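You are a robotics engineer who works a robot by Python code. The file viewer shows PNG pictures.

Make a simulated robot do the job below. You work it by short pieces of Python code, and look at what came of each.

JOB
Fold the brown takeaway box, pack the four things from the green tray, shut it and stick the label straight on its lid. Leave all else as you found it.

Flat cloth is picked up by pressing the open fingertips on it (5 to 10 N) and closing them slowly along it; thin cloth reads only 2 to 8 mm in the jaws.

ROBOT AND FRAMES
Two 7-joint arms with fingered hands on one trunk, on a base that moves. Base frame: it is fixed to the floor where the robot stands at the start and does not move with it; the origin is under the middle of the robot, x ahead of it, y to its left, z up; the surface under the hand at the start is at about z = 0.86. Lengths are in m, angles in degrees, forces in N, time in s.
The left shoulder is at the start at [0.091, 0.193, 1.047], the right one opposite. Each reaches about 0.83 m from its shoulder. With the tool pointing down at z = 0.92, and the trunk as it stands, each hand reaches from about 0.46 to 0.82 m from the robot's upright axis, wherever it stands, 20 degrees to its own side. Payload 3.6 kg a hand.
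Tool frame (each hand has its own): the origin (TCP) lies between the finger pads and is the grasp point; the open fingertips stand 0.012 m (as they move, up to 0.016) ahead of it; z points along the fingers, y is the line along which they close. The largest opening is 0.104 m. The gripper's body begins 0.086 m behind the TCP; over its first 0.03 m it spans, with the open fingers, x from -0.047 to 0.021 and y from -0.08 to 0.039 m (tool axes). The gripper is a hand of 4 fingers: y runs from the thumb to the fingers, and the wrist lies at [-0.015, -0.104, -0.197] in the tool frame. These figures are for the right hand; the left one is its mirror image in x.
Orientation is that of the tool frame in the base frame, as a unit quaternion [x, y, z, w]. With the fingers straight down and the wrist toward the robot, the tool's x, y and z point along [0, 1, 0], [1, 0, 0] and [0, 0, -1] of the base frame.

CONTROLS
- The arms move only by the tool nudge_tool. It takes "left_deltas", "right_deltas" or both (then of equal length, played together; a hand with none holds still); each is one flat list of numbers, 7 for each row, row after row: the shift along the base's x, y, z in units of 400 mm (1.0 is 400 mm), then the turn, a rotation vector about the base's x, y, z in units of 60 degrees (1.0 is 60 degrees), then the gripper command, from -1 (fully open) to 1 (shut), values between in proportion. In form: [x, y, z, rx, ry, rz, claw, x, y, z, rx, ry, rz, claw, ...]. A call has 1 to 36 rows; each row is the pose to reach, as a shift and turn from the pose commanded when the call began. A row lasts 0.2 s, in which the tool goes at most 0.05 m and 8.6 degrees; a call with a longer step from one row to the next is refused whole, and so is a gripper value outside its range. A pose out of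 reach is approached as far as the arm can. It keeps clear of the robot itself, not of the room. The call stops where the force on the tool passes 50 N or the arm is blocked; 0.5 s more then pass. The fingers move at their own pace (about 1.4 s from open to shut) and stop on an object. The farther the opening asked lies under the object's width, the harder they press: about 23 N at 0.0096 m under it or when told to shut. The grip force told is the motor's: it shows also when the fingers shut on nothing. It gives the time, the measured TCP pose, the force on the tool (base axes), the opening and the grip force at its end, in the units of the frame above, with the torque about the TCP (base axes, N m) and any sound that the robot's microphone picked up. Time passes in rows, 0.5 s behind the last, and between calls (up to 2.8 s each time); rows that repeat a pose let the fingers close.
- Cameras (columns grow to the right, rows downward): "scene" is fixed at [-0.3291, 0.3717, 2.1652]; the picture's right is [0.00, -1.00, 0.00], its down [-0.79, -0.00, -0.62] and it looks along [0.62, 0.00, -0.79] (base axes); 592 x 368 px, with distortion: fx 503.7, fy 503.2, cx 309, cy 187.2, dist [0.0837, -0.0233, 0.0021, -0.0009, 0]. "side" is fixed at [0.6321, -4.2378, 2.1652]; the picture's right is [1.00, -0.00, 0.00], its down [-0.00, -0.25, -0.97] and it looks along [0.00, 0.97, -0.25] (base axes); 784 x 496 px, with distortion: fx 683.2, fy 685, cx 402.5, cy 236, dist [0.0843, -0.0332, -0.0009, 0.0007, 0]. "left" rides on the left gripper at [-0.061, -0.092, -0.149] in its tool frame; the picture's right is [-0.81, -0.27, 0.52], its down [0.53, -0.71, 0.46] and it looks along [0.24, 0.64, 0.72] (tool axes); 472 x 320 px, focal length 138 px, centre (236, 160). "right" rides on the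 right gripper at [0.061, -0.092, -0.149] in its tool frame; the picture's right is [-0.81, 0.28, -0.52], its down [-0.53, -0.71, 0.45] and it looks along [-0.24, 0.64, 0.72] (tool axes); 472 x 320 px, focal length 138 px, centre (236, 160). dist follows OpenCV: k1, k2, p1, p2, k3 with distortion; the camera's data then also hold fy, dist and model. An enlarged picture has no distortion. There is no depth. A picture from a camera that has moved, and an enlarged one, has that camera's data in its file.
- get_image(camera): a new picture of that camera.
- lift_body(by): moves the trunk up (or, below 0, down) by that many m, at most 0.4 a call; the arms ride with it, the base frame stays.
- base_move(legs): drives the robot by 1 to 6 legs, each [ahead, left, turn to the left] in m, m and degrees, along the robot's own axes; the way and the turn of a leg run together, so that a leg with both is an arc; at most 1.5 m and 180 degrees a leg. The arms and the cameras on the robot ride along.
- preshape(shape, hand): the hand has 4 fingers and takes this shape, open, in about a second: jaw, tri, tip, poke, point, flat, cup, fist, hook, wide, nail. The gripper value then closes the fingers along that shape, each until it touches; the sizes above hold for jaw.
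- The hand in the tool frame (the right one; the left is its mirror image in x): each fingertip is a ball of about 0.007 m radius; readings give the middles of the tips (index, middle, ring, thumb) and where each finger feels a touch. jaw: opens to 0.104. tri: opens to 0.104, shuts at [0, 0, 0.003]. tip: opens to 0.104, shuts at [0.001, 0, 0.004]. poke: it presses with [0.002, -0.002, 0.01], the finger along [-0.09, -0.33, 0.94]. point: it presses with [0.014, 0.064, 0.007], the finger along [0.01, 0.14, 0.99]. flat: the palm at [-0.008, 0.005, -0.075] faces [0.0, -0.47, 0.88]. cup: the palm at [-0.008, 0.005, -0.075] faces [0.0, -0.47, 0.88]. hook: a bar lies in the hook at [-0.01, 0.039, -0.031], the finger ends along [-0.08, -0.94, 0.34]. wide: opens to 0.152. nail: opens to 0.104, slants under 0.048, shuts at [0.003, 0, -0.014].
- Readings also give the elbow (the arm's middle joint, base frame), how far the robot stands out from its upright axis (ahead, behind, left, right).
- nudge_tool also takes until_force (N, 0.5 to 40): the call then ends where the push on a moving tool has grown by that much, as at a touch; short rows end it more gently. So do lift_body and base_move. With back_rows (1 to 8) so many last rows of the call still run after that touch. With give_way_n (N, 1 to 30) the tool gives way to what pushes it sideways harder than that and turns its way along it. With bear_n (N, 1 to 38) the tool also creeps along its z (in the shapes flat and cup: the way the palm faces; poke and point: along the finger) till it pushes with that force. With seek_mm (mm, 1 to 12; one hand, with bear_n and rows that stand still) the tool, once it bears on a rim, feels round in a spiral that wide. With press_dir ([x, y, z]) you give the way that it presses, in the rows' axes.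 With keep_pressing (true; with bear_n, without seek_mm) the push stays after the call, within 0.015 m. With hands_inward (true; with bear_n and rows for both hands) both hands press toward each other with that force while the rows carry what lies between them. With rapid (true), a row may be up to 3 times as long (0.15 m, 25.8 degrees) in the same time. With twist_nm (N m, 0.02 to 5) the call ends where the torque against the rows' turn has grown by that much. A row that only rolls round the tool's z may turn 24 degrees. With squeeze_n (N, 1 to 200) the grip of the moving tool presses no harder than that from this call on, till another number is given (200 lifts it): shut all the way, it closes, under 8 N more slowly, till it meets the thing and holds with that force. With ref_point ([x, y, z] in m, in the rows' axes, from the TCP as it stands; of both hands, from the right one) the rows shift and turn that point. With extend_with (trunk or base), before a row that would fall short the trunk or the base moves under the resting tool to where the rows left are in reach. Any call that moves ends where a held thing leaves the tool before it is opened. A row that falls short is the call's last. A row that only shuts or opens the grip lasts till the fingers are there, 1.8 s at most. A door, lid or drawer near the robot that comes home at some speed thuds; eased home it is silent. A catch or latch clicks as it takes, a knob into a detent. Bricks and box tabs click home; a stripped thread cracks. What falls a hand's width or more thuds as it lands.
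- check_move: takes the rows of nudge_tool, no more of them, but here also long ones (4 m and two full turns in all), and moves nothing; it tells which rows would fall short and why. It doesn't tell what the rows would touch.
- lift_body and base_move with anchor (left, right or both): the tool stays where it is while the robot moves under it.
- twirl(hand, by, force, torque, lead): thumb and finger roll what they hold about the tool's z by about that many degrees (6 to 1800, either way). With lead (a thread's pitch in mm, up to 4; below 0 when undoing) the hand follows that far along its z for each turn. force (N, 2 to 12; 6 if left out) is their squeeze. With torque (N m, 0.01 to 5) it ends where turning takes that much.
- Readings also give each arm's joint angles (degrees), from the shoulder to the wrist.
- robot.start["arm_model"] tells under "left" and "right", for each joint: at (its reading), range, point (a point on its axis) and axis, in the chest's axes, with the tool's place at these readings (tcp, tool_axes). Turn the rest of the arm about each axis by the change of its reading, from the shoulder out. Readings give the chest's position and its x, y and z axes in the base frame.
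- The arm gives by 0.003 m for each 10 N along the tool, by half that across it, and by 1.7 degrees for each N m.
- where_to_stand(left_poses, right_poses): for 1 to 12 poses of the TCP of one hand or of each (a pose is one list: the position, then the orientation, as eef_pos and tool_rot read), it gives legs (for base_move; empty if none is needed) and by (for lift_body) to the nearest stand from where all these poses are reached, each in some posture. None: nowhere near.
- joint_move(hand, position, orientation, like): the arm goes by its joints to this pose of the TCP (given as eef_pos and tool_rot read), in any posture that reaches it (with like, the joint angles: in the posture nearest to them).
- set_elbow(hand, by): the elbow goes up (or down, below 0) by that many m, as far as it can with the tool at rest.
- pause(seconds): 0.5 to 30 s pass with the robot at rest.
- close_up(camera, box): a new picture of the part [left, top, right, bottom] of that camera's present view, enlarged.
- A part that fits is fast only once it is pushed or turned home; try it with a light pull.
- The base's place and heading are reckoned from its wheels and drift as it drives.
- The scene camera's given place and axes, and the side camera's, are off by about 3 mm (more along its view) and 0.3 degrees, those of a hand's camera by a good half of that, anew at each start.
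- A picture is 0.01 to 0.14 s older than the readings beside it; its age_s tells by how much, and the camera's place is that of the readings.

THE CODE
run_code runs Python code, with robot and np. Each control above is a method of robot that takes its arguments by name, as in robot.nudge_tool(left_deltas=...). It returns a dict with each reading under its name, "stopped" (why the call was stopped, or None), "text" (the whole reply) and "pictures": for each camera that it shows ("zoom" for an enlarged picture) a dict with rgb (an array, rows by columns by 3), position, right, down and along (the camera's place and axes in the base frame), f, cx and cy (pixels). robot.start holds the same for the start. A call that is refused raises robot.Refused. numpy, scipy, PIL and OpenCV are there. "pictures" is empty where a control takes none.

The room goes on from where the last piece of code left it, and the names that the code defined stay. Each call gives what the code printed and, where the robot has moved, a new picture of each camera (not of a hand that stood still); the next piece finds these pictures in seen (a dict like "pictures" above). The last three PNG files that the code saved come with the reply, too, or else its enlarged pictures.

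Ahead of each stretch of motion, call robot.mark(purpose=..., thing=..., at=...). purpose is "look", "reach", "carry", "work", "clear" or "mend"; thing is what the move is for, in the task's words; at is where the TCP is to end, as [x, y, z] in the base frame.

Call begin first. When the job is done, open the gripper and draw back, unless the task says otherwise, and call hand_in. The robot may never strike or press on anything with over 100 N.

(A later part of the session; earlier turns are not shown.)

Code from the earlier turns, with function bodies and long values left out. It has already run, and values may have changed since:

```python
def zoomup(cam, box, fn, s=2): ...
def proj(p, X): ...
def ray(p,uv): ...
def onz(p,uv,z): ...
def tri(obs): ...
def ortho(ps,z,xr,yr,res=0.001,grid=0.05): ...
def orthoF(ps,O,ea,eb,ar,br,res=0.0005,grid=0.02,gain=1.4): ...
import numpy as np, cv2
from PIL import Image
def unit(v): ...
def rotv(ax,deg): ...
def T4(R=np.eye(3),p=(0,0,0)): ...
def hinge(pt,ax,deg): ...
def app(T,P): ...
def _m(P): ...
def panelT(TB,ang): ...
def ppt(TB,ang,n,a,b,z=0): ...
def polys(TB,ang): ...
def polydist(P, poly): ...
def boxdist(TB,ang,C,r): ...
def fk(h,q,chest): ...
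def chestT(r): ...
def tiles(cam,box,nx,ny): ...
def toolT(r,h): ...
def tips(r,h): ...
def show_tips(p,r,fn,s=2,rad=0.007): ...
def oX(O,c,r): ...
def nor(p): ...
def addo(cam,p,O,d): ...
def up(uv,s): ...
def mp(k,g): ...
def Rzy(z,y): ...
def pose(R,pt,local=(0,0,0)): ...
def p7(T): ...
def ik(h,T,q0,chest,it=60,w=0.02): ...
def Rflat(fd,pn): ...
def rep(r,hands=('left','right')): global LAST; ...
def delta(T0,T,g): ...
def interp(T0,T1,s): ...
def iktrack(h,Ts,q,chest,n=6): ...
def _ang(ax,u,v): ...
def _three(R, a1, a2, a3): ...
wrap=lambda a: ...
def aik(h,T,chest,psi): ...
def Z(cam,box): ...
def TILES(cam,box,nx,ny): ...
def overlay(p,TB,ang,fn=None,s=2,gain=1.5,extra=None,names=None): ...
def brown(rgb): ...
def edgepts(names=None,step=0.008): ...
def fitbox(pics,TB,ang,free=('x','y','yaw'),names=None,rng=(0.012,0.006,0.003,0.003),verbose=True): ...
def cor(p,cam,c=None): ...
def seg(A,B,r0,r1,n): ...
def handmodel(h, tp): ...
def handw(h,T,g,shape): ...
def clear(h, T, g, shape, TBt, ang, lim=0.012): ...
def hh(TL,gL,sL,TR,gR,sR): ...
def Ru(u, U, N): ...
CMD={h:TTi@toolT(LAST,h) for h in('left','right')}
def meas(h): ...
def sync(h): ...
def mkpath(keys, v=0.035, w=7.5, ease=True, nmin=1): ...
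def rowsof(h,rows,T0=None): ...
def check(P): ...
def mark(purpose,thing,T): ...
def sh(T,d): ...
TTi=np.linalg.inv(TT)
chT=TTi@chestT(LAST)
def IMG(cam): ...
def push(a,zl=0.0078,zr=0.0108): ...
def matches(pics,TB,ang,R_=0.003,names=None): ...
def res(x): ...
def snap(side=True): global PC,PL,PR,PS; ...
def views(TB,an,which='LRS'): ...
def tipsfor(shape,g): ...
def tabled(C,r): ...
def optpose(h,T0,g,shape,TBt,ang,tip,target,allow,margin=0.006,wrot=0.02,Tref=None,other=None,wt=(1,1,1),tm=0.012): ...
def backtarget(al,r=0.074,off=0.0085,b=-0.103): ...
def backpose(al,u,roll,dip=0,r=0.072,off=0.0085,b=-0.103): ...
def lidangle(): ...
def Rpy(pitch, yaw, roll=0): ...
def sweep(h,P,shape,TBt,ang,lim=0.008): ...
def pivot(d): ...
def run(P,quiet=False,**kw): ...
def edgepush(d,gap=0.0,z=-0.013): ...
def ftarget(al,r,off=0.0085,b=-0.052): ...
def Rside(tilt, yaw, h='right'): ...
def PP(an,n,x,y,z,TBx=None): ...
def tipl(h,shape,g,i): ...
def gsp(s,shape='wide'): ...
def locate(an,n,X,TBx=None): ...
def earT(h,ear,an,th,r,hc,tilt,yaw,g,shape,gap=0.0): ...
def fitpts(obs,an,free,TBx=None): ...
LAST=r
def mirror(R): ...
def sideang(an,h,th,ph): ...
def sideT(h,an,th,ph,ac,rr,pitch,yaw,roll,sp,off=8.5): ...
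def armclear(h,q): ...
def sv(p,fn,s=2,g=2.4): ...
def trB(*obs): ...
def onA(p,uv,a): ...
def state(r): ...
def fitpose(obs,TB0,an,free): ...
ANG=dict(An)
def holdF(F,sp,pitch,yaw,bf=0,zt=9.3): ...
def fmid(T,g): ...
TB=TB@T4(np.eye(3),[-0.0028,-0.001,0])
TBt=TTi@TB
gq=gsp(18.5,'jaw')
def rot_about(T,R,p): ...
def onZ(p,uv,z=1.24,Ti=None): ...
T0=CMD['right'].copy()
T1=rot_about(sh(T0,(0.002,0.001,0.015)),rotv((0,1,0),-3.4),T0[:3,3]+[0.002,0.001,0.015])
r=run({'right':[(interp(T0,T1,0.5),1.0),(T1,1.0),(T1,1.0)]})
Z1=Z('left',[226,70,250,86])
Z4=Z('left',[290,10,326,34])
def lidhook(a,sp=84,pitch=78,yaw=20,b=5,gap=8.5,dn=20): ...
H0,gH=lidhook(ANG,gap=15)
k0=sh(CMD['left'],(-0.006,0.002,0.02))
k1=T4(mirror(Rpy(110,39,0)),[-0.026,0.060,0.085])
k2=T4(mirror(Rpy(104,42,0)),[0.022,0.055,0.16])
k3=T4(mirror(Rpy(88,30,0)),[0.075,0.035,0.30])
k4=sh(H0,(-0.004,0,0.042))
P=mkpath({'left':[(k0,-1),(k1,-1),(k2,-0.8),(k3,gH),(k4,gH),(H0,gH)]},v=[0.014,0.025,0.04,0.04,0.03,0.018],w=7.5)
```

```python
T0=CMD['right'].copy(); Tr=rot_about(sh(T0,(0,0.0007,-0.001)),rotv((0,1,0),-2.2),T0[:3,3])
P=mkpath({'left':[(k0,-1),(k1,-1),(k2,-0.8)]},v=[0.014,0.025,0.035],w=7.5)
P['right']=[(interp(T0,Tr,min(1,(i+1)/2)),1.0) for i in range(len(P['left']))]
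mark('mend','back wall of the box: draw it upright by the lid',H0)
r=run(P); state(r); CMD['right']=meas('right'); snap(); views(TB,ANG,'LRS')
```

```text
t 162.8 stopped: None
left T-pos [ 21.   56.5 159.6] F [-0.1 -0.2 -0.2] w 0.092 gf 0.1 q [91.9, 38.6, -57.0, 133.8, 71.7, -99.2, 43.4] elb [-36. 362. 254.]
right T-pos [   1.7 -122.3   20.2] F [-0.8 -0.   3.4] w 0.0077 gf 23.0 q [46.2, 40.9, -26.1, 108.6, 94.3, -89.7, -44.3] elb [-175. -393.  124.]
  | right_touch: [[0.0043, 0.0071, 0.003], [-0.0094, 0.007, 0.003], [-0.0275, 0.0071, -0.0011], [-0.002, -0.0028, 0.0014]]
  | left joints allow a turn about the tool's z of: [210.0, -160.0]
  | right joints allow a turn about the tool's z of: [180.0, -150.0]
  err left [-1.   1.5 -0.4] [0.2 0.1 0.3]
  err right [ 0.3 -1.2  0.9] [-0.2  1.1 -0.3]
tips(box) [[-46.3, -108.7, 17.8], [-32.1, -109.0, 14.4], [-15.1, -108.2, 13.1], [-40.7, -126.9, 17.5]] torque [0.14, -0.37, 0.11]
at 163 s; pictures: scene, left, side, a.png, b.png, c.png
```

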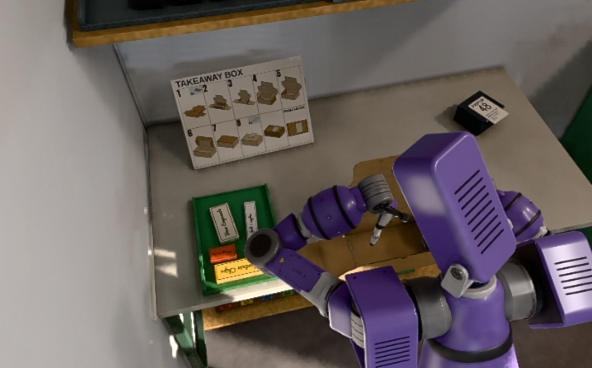

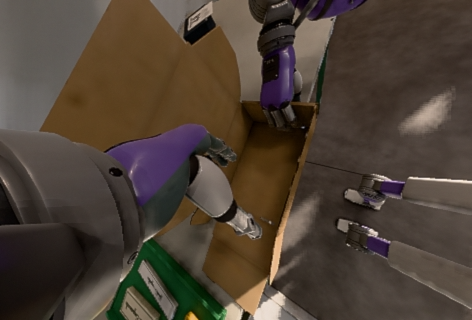

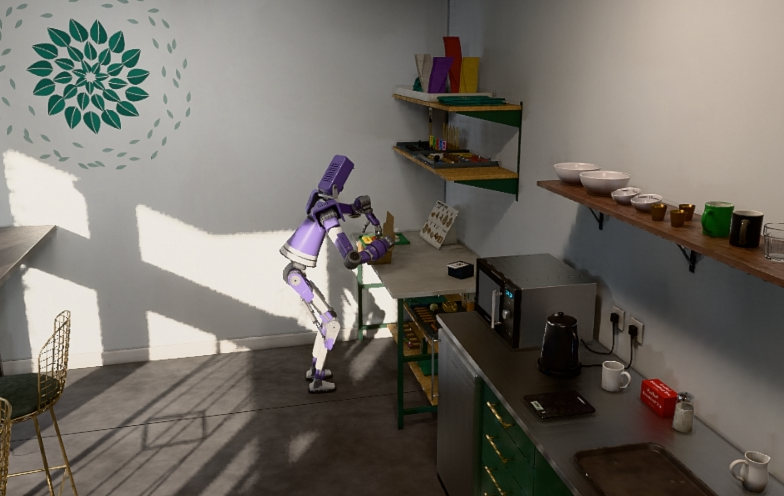

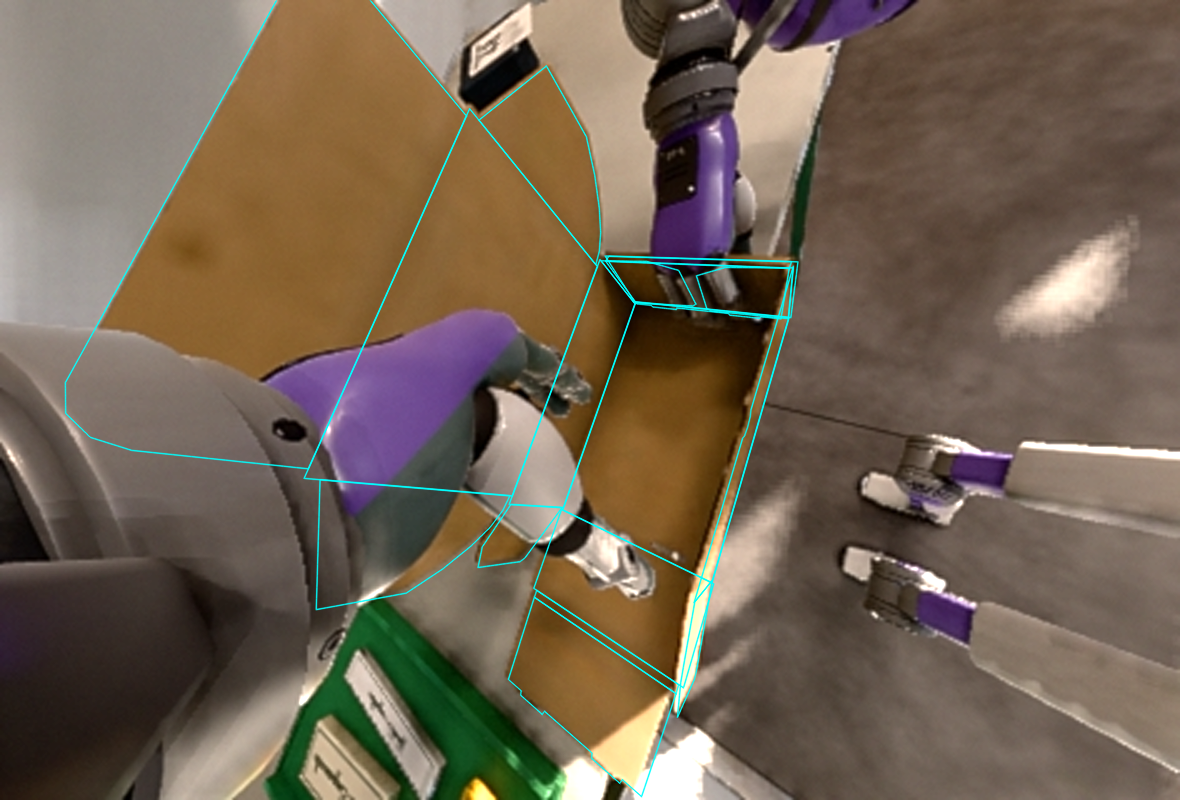

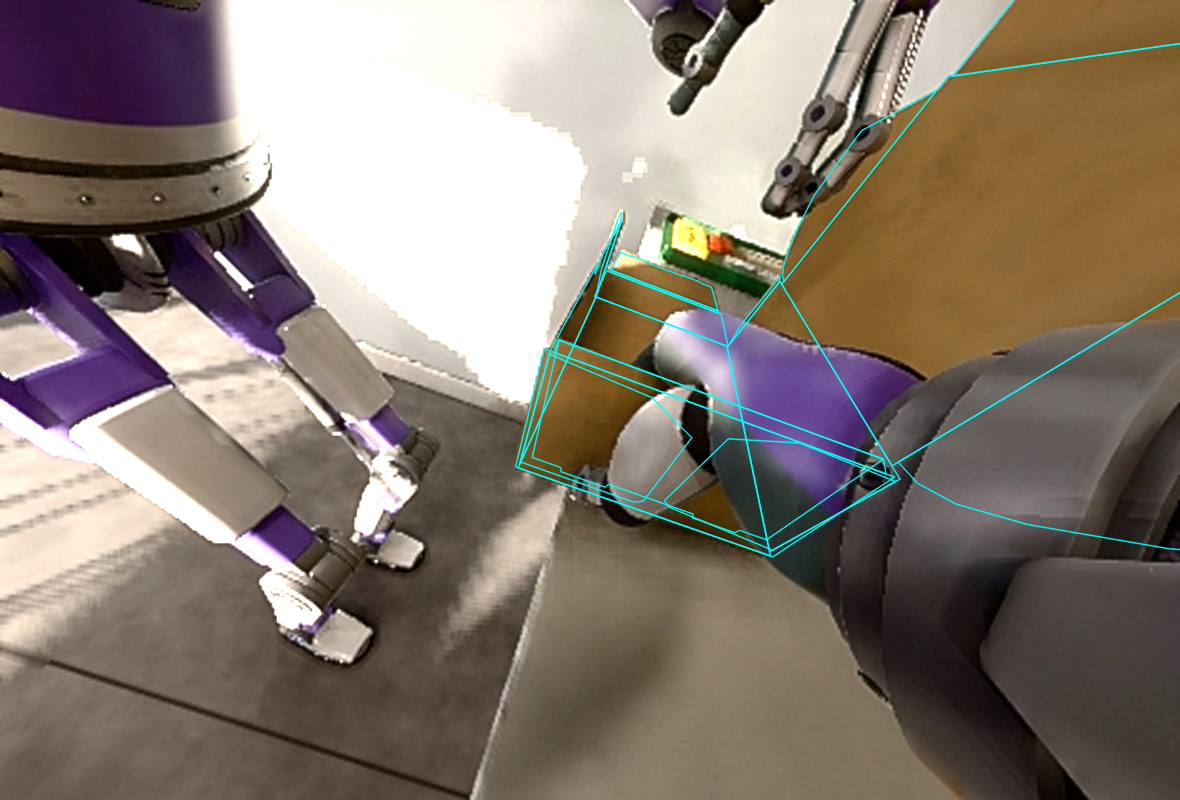

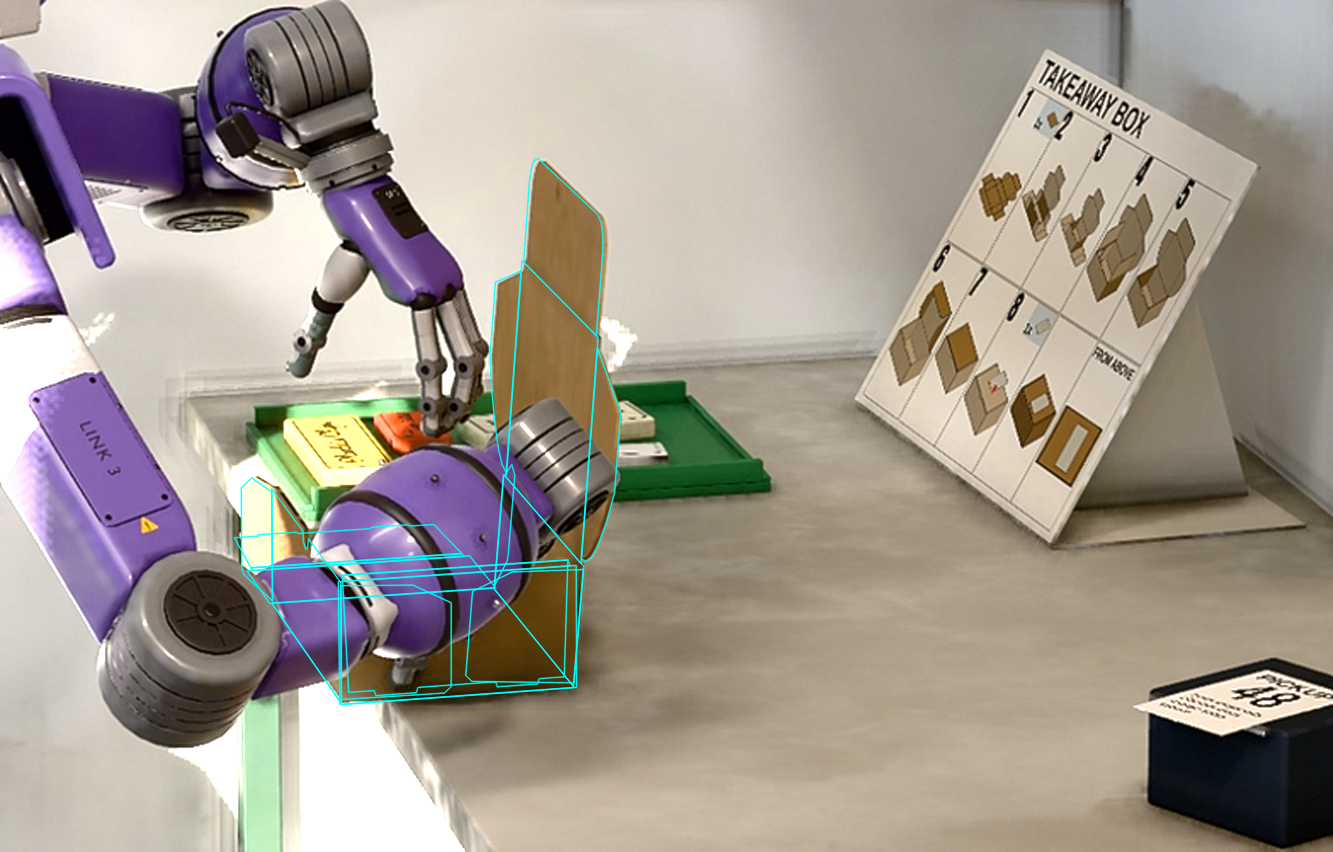

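```python
Z1b=Z('left',[248,113,278,133]); sv(Z1b,'a.png',g=4.5); Z5=Z('left',[232,92,332,140]); sv(Z5,'b.png',g=3.0)
print(app(np.linalg.inv(TB),Z1b['position'])*1e3)
```

```text
[-100.1362   47.4606  327.2002]
at 163 s; pictures: a.png, b.png
```

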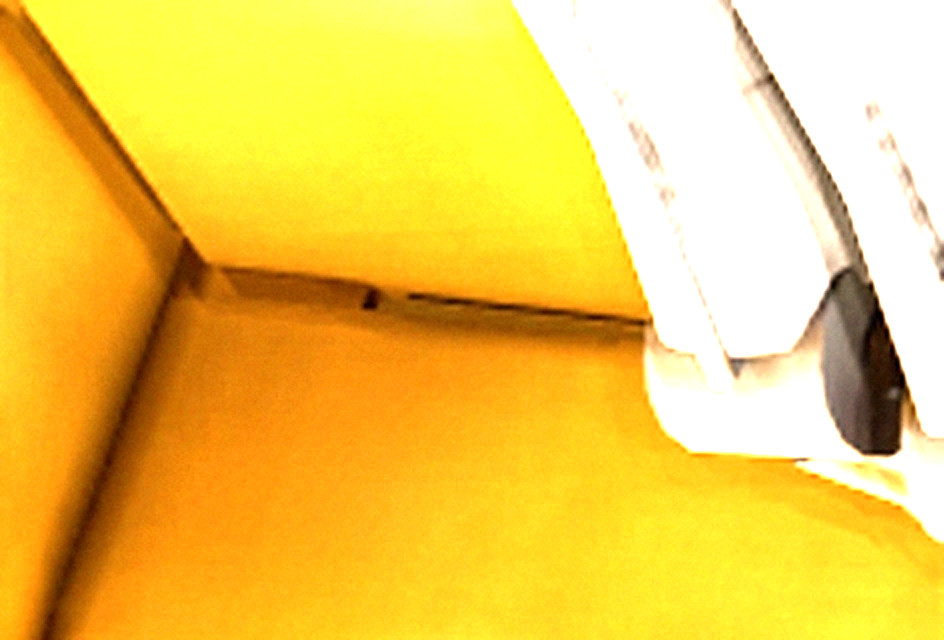

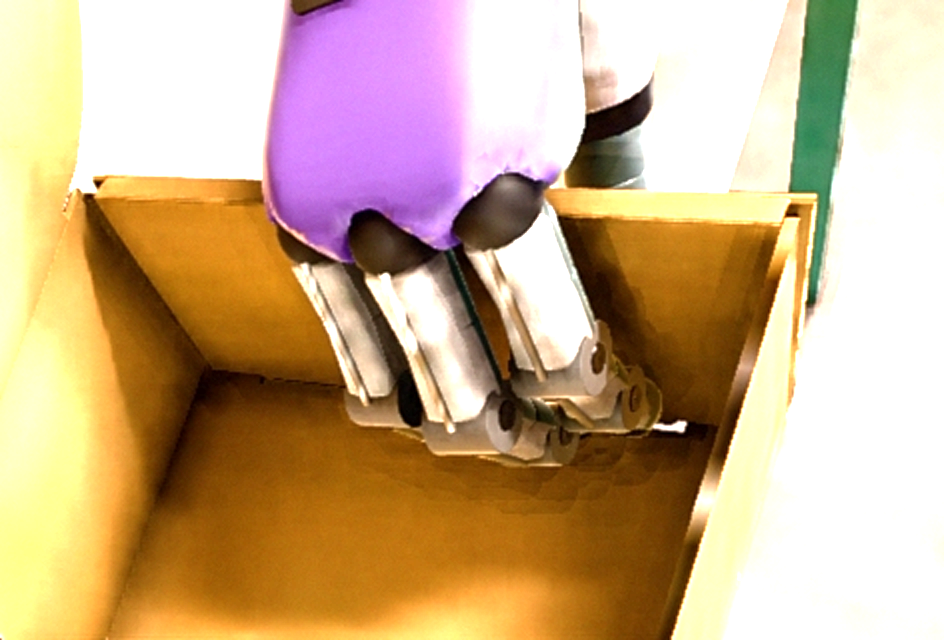

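```python
k3=T4(mirror(Rpy(90,32,0)),[0.052,0.038,0.300]); k4=sh(H0,(-0.012,0,0.046)); k5=sh(H0,(0.004,0,0.018))
P=mkpath({'left':[(k3,gH),(k4,gH),(k5,gH),(sh(H0,(0.002,0,0)),gH)]},v=[0.04,0.03,0.02,0.016],w=7.5)
sweep('left',P,'jaw',TBt,ANG,0.010); check(P)
r=run(P); snap(); views(TB,ANG,'LS'); print(locate(ANG,'lF',app(TTi,tips(r,'left'))).round())
```

```text
row 8 lF:tip0+9
  row 9 lF:mid+8 lF:tip0+9
  row 10 lF:mid+5 lF:tip0+8
11 rows: ['every row is in reach']
t 165.4 stopped: None
left T-pos [118.7  25.4 281.2] F [0.  0.2 0. ] w 0.0711 gf 0.0 q [109.9, 36.1, -60.3, 128.8, 57.2, -94.7, 63.3] elb [-14. 351. 333.]
  | right_touch: [[0.0033, 0.0074, 0.0031], [-0.0103, 0.0077, 0.0028], [-0.0276, 0.0071, -0.0009], [-0.0019, -0.0033, 0.0021]]
  | left joints allow a turn about the tool's z of: [220.0, -130.0]
  err left [-2.4  0.4 -2.2] [-0.1  0.2  0.2]
[[364.   5. -15.]
 [364.  22. -19.]
 [369.  36. -25.]
 [341.  40.  59.]]
at 165 s; pictures: scene, left, side, a.png, b.png
```

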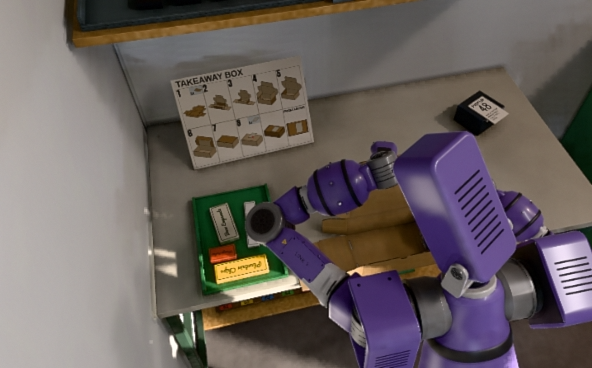

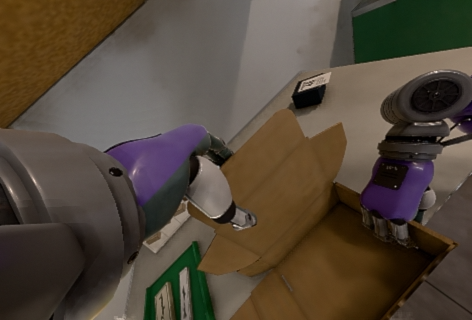

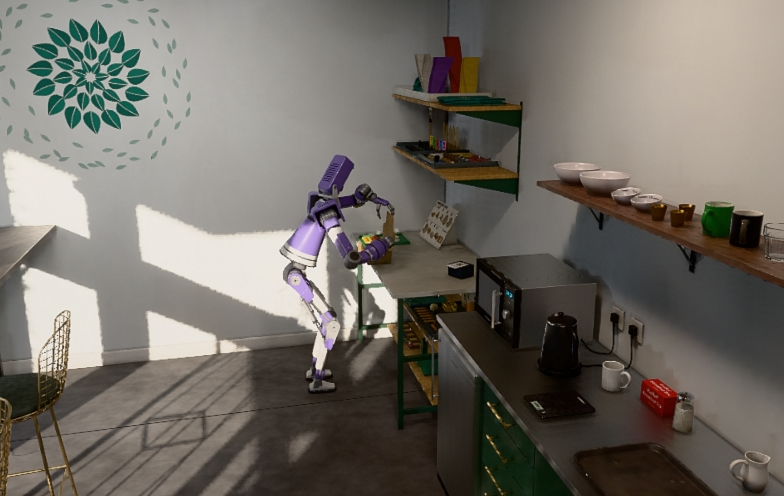

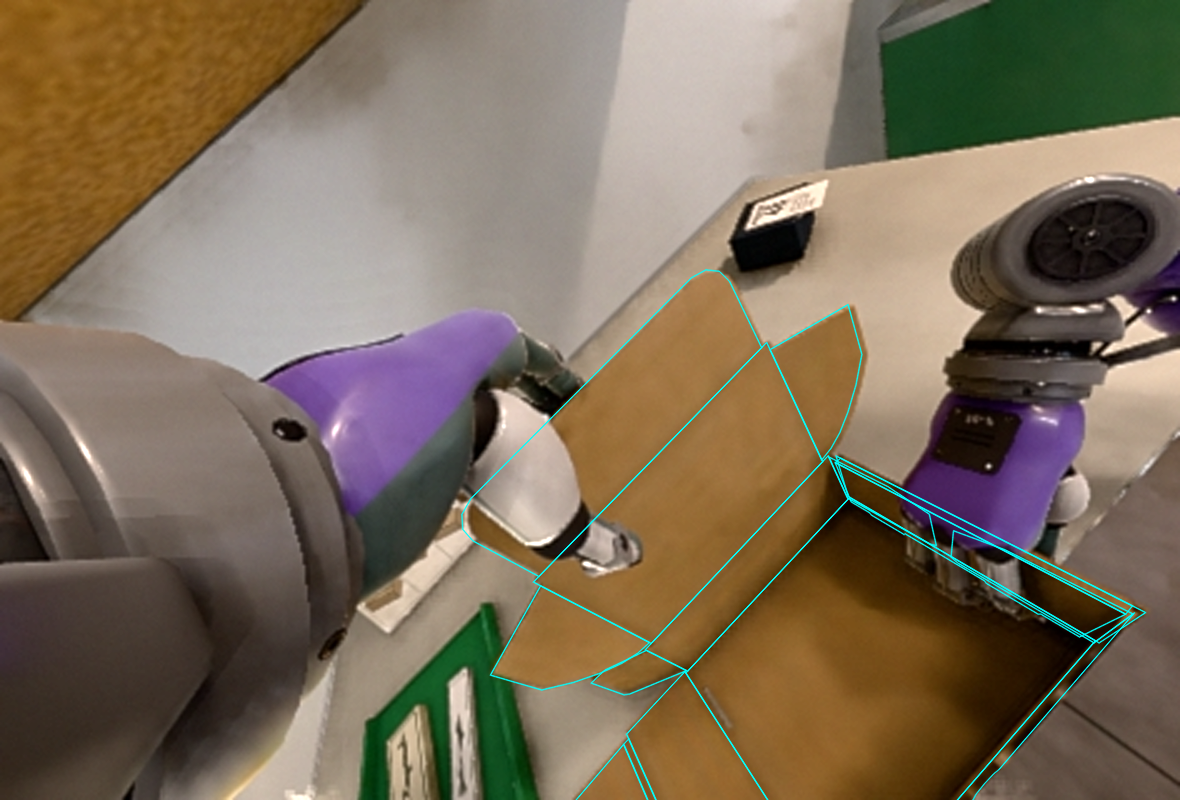

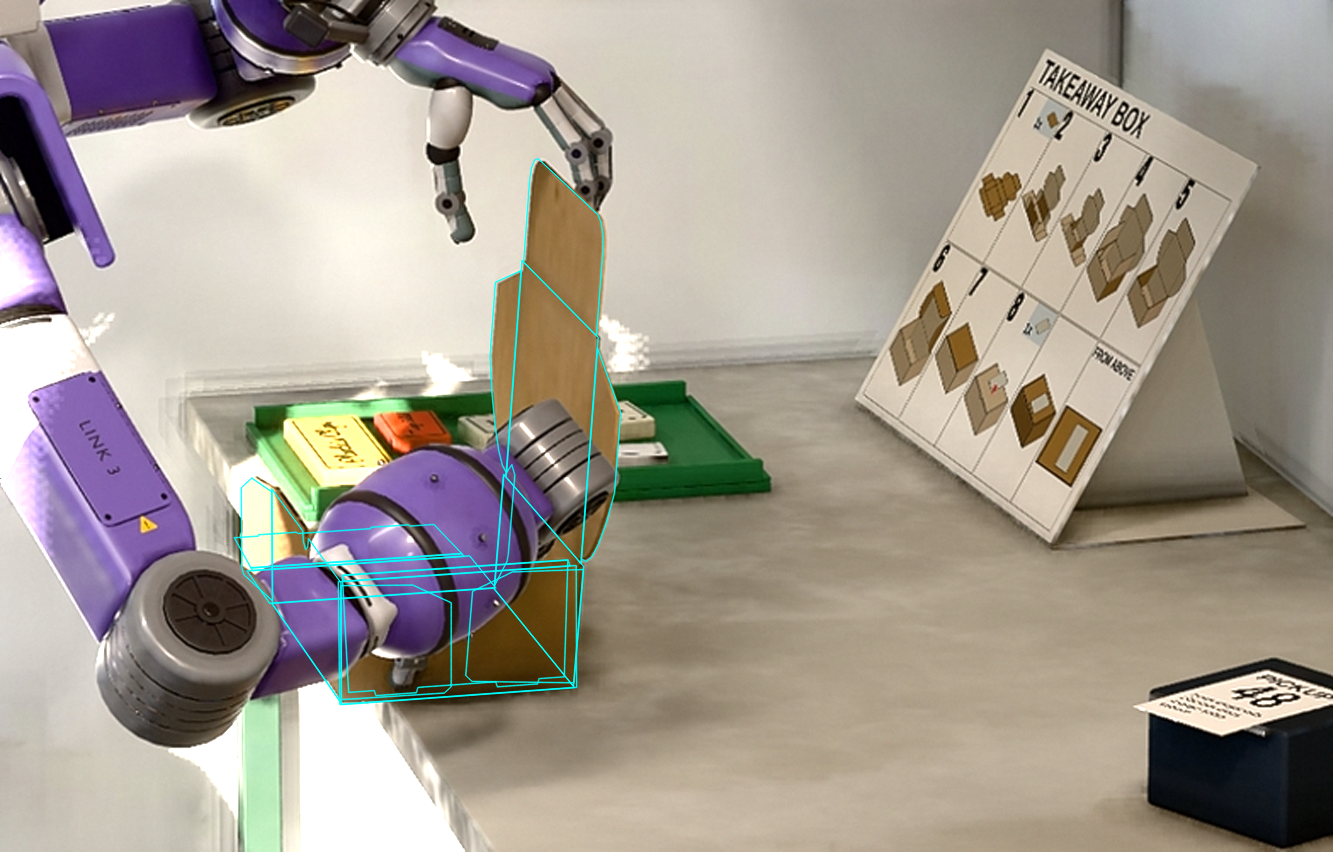

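```python
LAB1=Z('left',[280,60,345,115])
H1=sh(CMD['left'],(-0.040,0,0.002))
P=mkpath({'left':[(H1,gH)]},v=0.008,w=5)
P['left']=[(CMD['left'],gH)]+P['left']; P['right']=[(CMD['right'],1.0)]*len(P['left'])
mark('mend','back wall of the box: draw it upright by the lid',H1)
r=run(P,squeeze_n=9); state(r); snap()
A=dict(ANG); A['B']=90; A['lid']=2
Z3=Z('side',[380,246,404,270]); overlay(Z3,TB,A,'c.png',s=1.5,gain=1.8,names=['B','oR','BR','lR']); views(TB,A,'LS')
```

```text
t 167.4 stopped: None
left T-pos [ 79.8  25.1 284.8] F [-0.3  0.1  0.3] w 0.0712 gf 0.0 q [112.2, 36.2, -59.5, 135.9, 60.6, -99.2, 69.8] elb [-14. 354. 342.]
right T-pos [   2.  -123.7   19.4] F [-0.7  0.3  3.3] w 0.0083 gf 9.2 q [46.2, 41.0, -25.9, 108.8, 94.3, -89.5, -44.1] elb [-174. -390.  124.]
  | right_touch: [[0.0057, 0.0061, 0.003], [-0.0103, 0.0061, 0.0023], [-0.0269, 0.0067, -0.0004], [-0.0021, -0.0032, 0.0033]]
  | left joints allow a turn about the tool's z of: [230.0, -120.0]
  | right joints allow a turn about the tool's z of: [180.0, -150.0]
  err left [-1.3  0.2 -0.6] [-0.1  0.2  0.2]
  err right [ 0.3 -1.4 -0.8] [ 0.1 -0.1 -0.2]
tips(box) [[-47.1, -109.5, 18.3], [-31.1, -109.4, 13.2], [-14.3, -109.3, 11.7], [-40.9, -129.9, 14.2]] torque [0.18, -0.38, 0.02]
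at 167 s; pictures: scene, left, side, c.png, a.png, b.png
```

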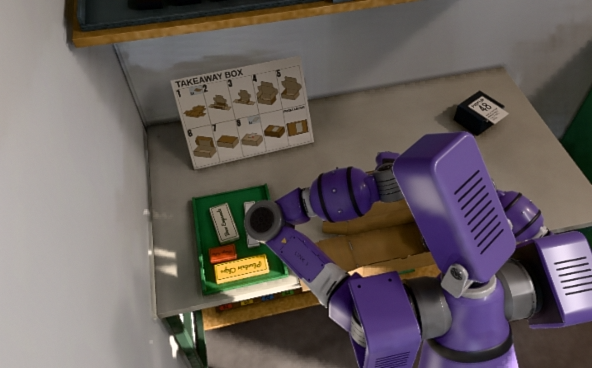

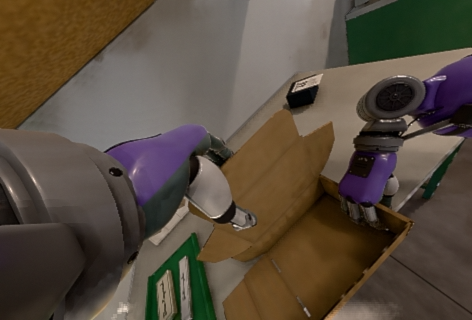

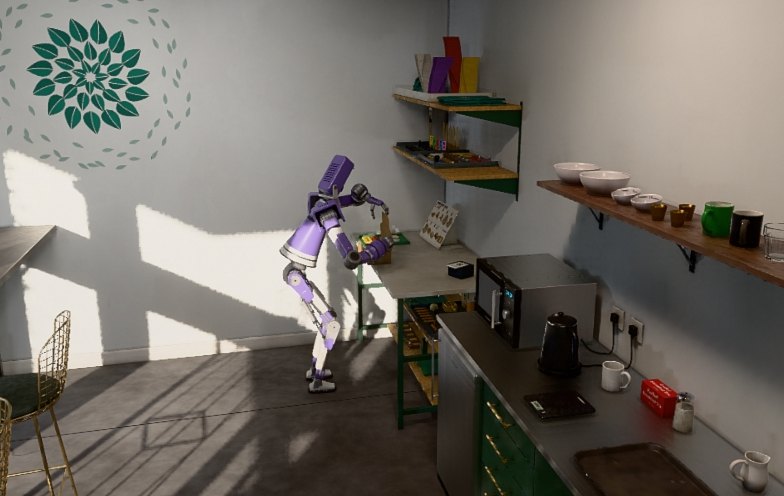

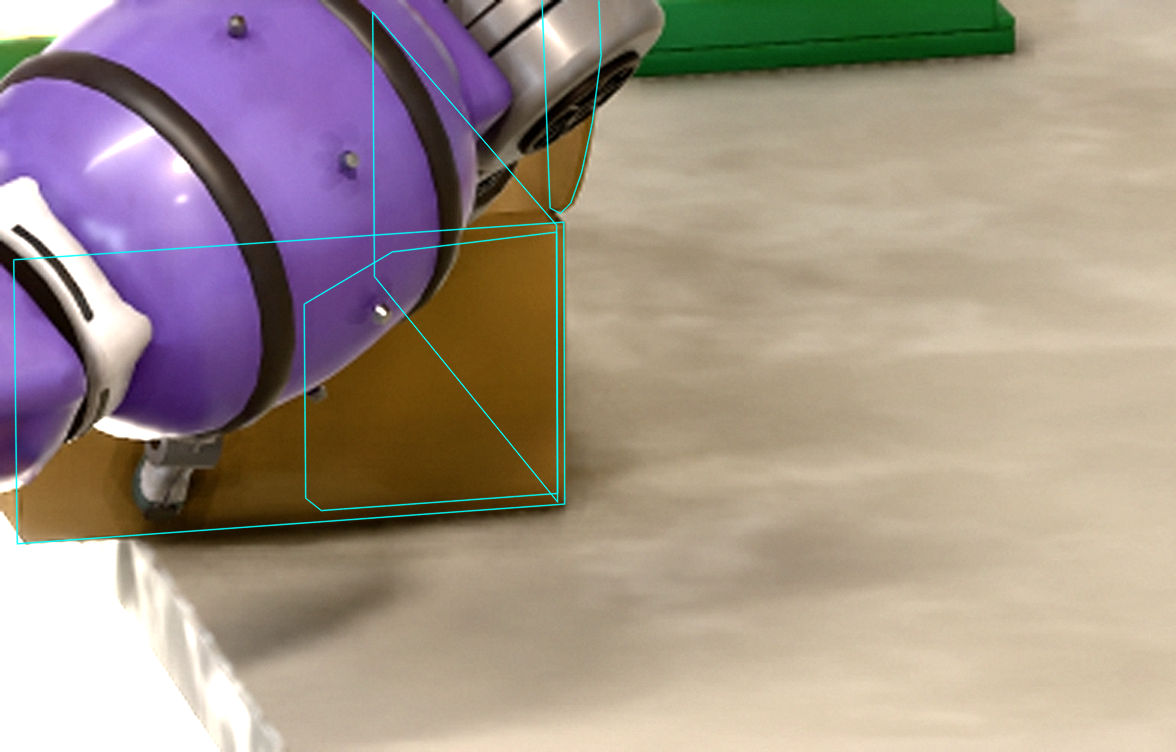

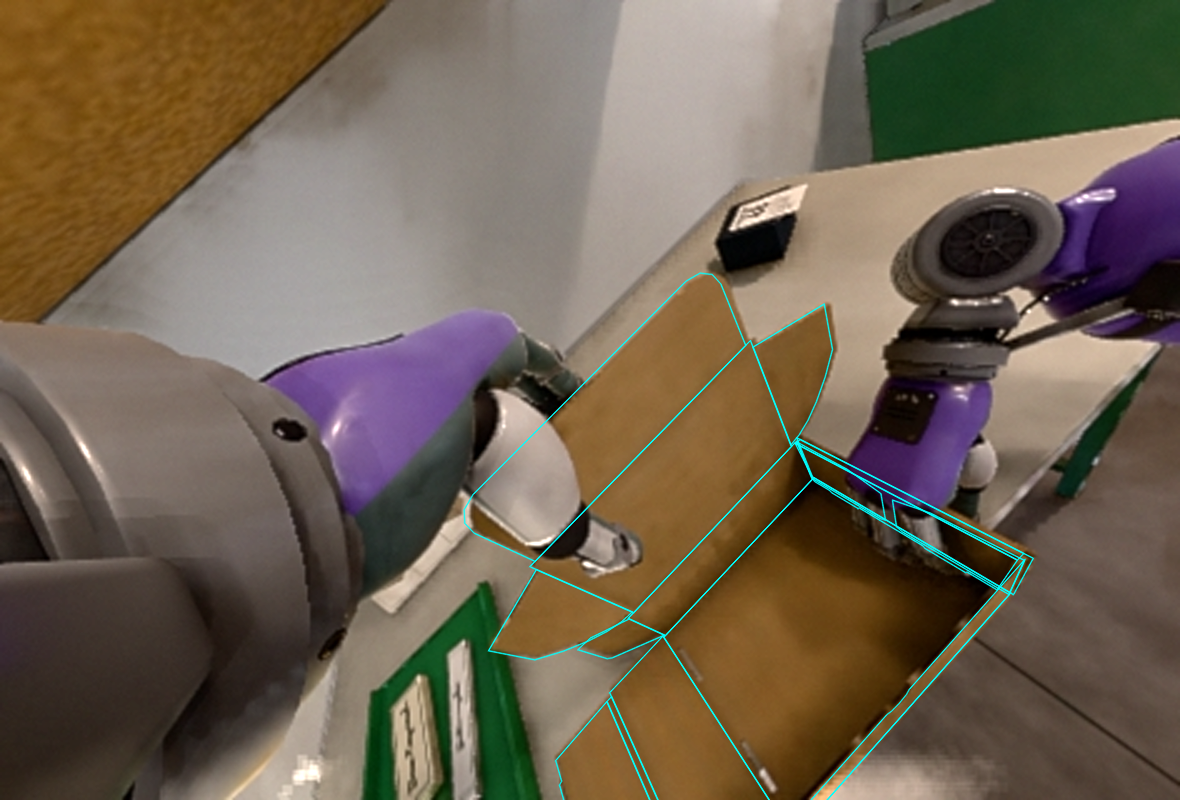

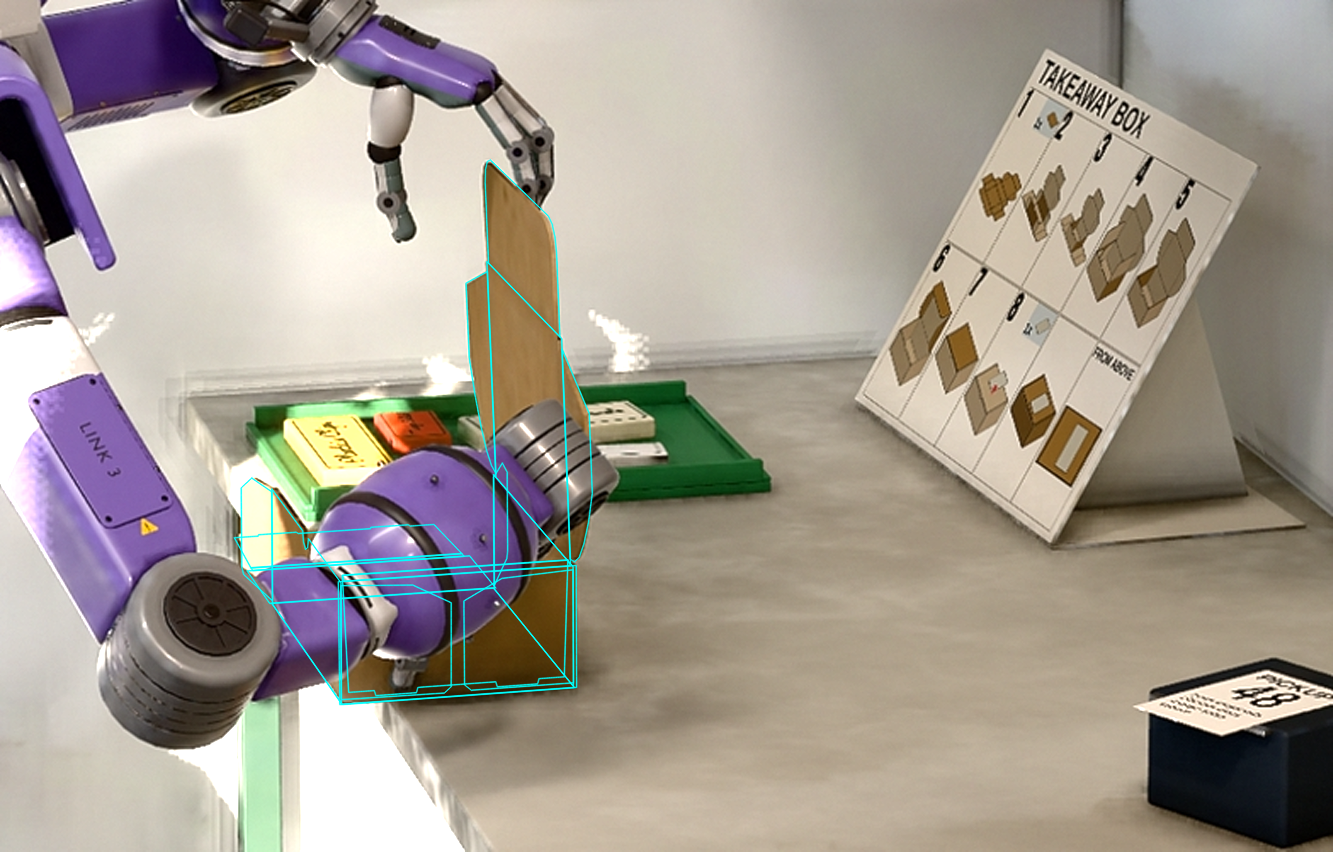

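```python
ANG.update({'B':90,'lid':1.5})
T0=CMD['right'].copy(); Te=rot_about(T0,rotv((0,1,0),4),np.array([0.030,-0.12,0.045]))
rows=[(interp(T0,Te,s),1.0) for s in (0.5,1,1,1,1,1)]
mark('work','press the top of the right side wall down until its tabs click',Te)
r=run({'right':rows},bear_n=38,press_dir=[0,0,-1]); state(r)
Z5=Z('left',[305,160,425,250]); sv(Z5,'a.png',g=3.0); Z3=Z('side',[380,246,404,270]); sv(Z3,'b.png',g=1.8,s=1.5)
```

```text
t 168.8 stopped: None
right T-pos [   2.3 -122.5   18.5] F [-5.3 -2.8 37.1] w 0.0087 gf 9.4 q [46.5, 40.5, -26.1, 107.3, 95.0, -89.8, -45.1] elb [-174. -388.  125.]
  | left_mean force: [0.46, 0.18, -0.05]
  | left_touch: [[-0.0074, 0.0355, 0.0033], -, -, -]
  | right_mean force: [-4.09, -3.98, 34.75]
  | right_touch: [[0.0057, 0.006, 0.0035], [-0.0106, 0.0067, 0.0013], [-0.0266, 0.0053, -0.0014], [-0.0026, -0.0037, 0.0035]]
  | right joints allow a turn about the tool's z of: [190.0, -140.0]
  err right [ 2.2 -0.2 -3.7] [ 0.9 -3.5  0. ]
tips(box) [[-47.8, -109.1, 17.9], [-31.0, -109.0, 13.7], [-13.9, -109.3, 11.0], [-40.6, -128.7, 13.2]] torque [0.65, -2.01, 0.01]
at 169 s; pictures: scene, side, a.png, b.png
```

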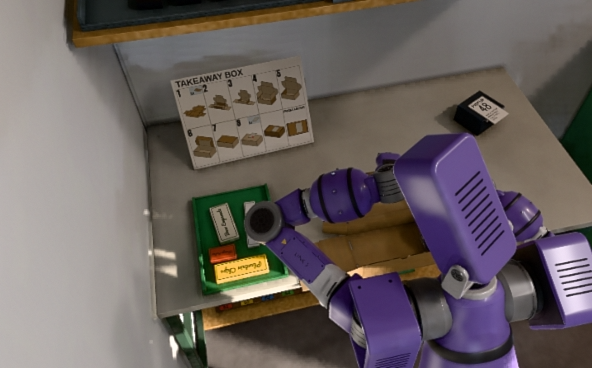

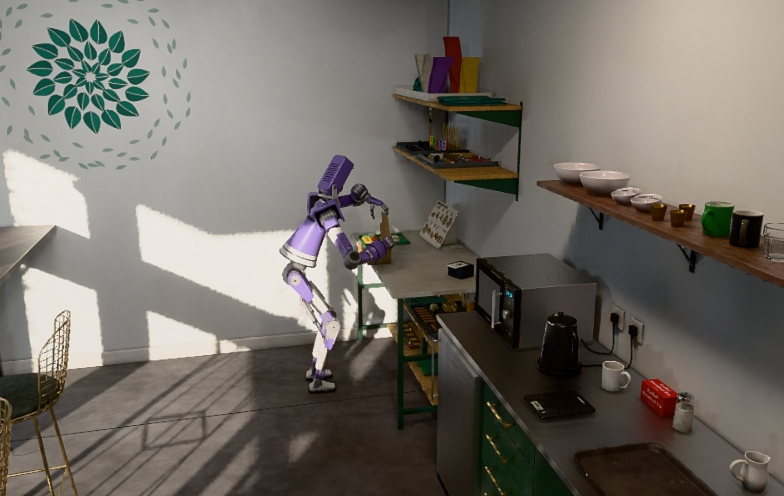

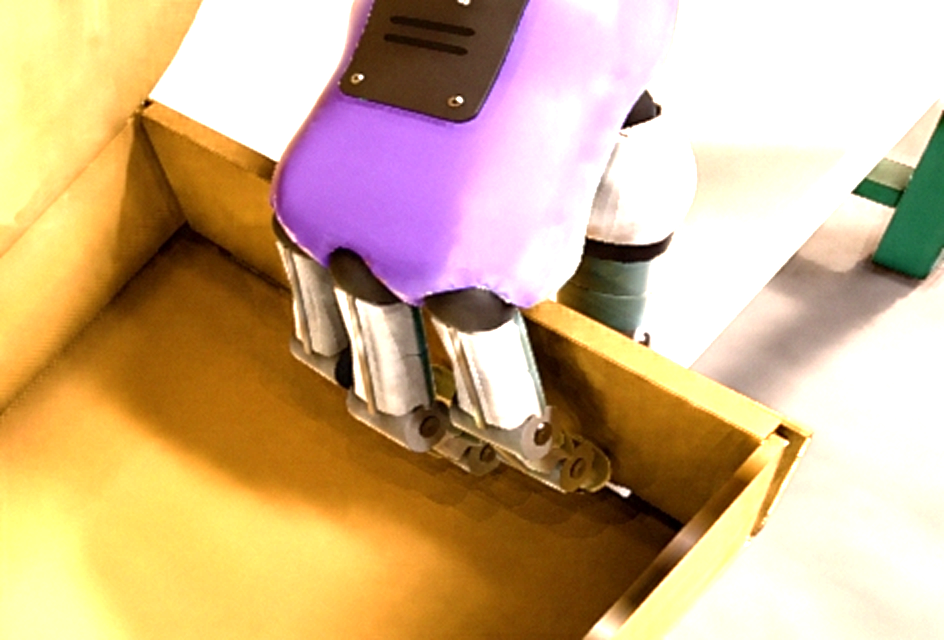

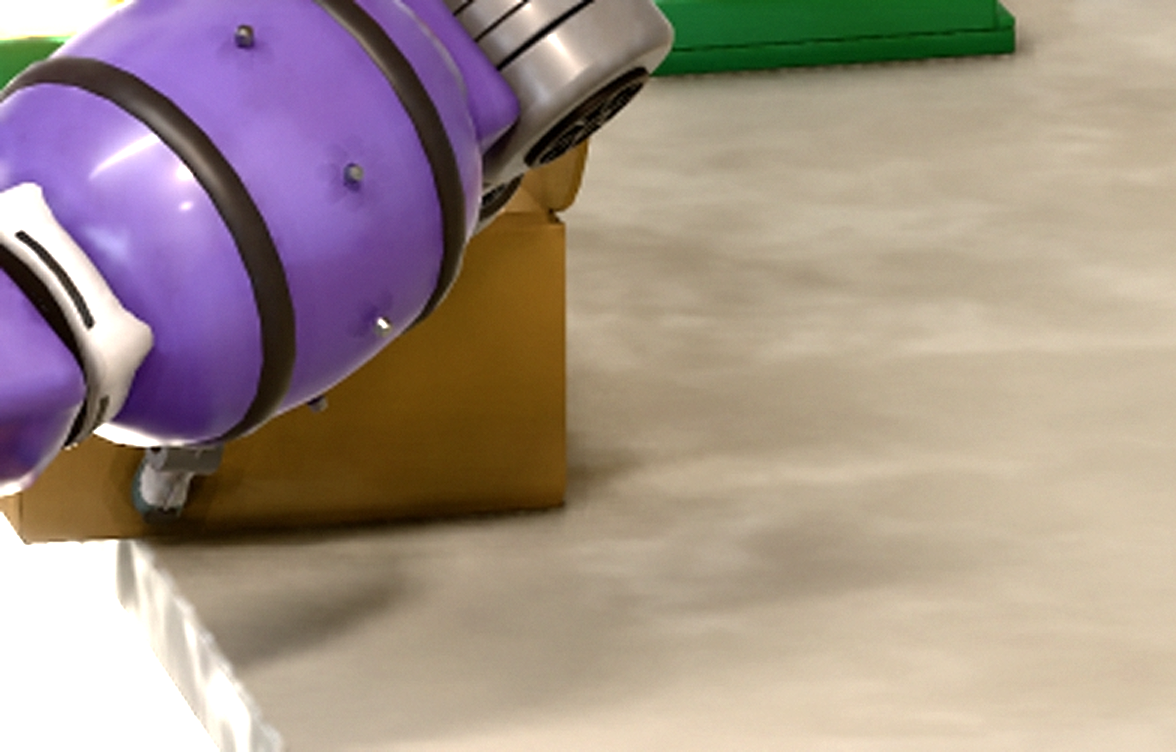

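```python
u=proj(IMG('left'),app(TB,[0.05,-0.113,0.001])); Z1c=Z('left',[int(u[0])-14,int(u[1])-10,int(u[0])+16,int(u[1])+10])
u=proj(IMG('left'),app(TB,[-0.05,-0.113,0.001])); Z1d=Z('left',[int(u[0])-14,int(u[1])-10,int(u[0])+16,int(u[1])+10])
ims=[]
for p in (Z1,Z1b,Z1c):
    c=app(np.linalg.inv(TB),p['position'])*1e3; print(c.round(),'cot',((c[1]+113)/(c[2]-1.2)).round(3),'a-slope',((55-c[0])/(c[2]-1.2)).round(3))
    O=orthoF(p,app(TB,[0,0,0.00124]),TB[:3,0],TB[:3,1],(0.035,0.08),(-0.122,-0.104),res=0.00005,grid=0.002,gain=1.0).astype(float)
    ims.append(np.clip(O*(150/np.median(O[...,0])),0,255).astype(np.uint8))
Image.fromarray(np.concatenate(ims,1)).save('a.png'); sv(Z1d,'b.png',g=2.5)
```

```text
[-135.   34.  197.] cot 0.752 a-slope 0.971
[-100.   47.  327.] cot 0.492 a-slope 0.476
[-99.  13. 413.] cot 0.305 a-slope 0.373
at 169 s; pictures: a.png, b.png
```

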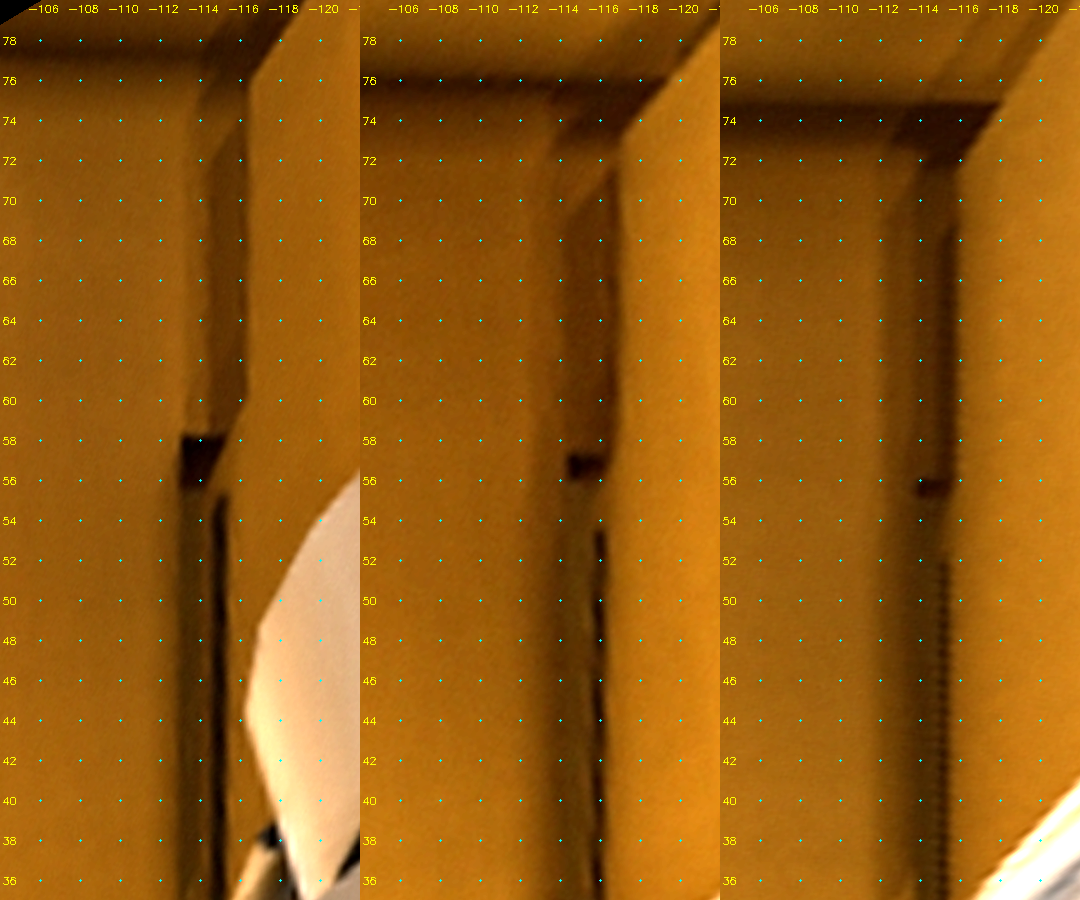

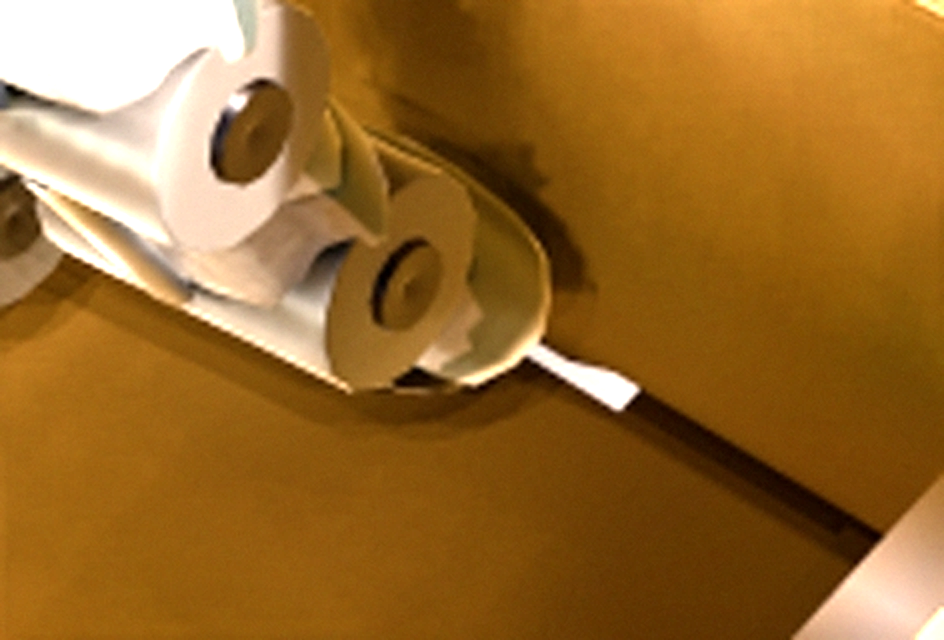

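```python
def zat(cam,Xb,w=30,h=20):
    u=proj(IMG(cam),app(TB,np.array(Xb)/1e3)); return Z(cam,[int(u[0]-w/2),int(u[1]-h/2),int(u[0]+w/2),int(u[1]+h/2)])
Za=zat('left',(-74,-117,82),24,16); Zb=zat('right',(-74,-117,82),36,24); Zc=zat('left',(74,-117,82),24,16)
sv(Za,'a.png',g=1.8); sv(Zb,'b.png',g=2.0); sv(Zc,'c.png',g=2.0)
print(app(np.linalg.inv(TB),Zb['position'])*1e3)
```

```text
[ -56.7123 -237.5015  162.3948]
at 169 s; pictures: a.png, b.png, c.png
```

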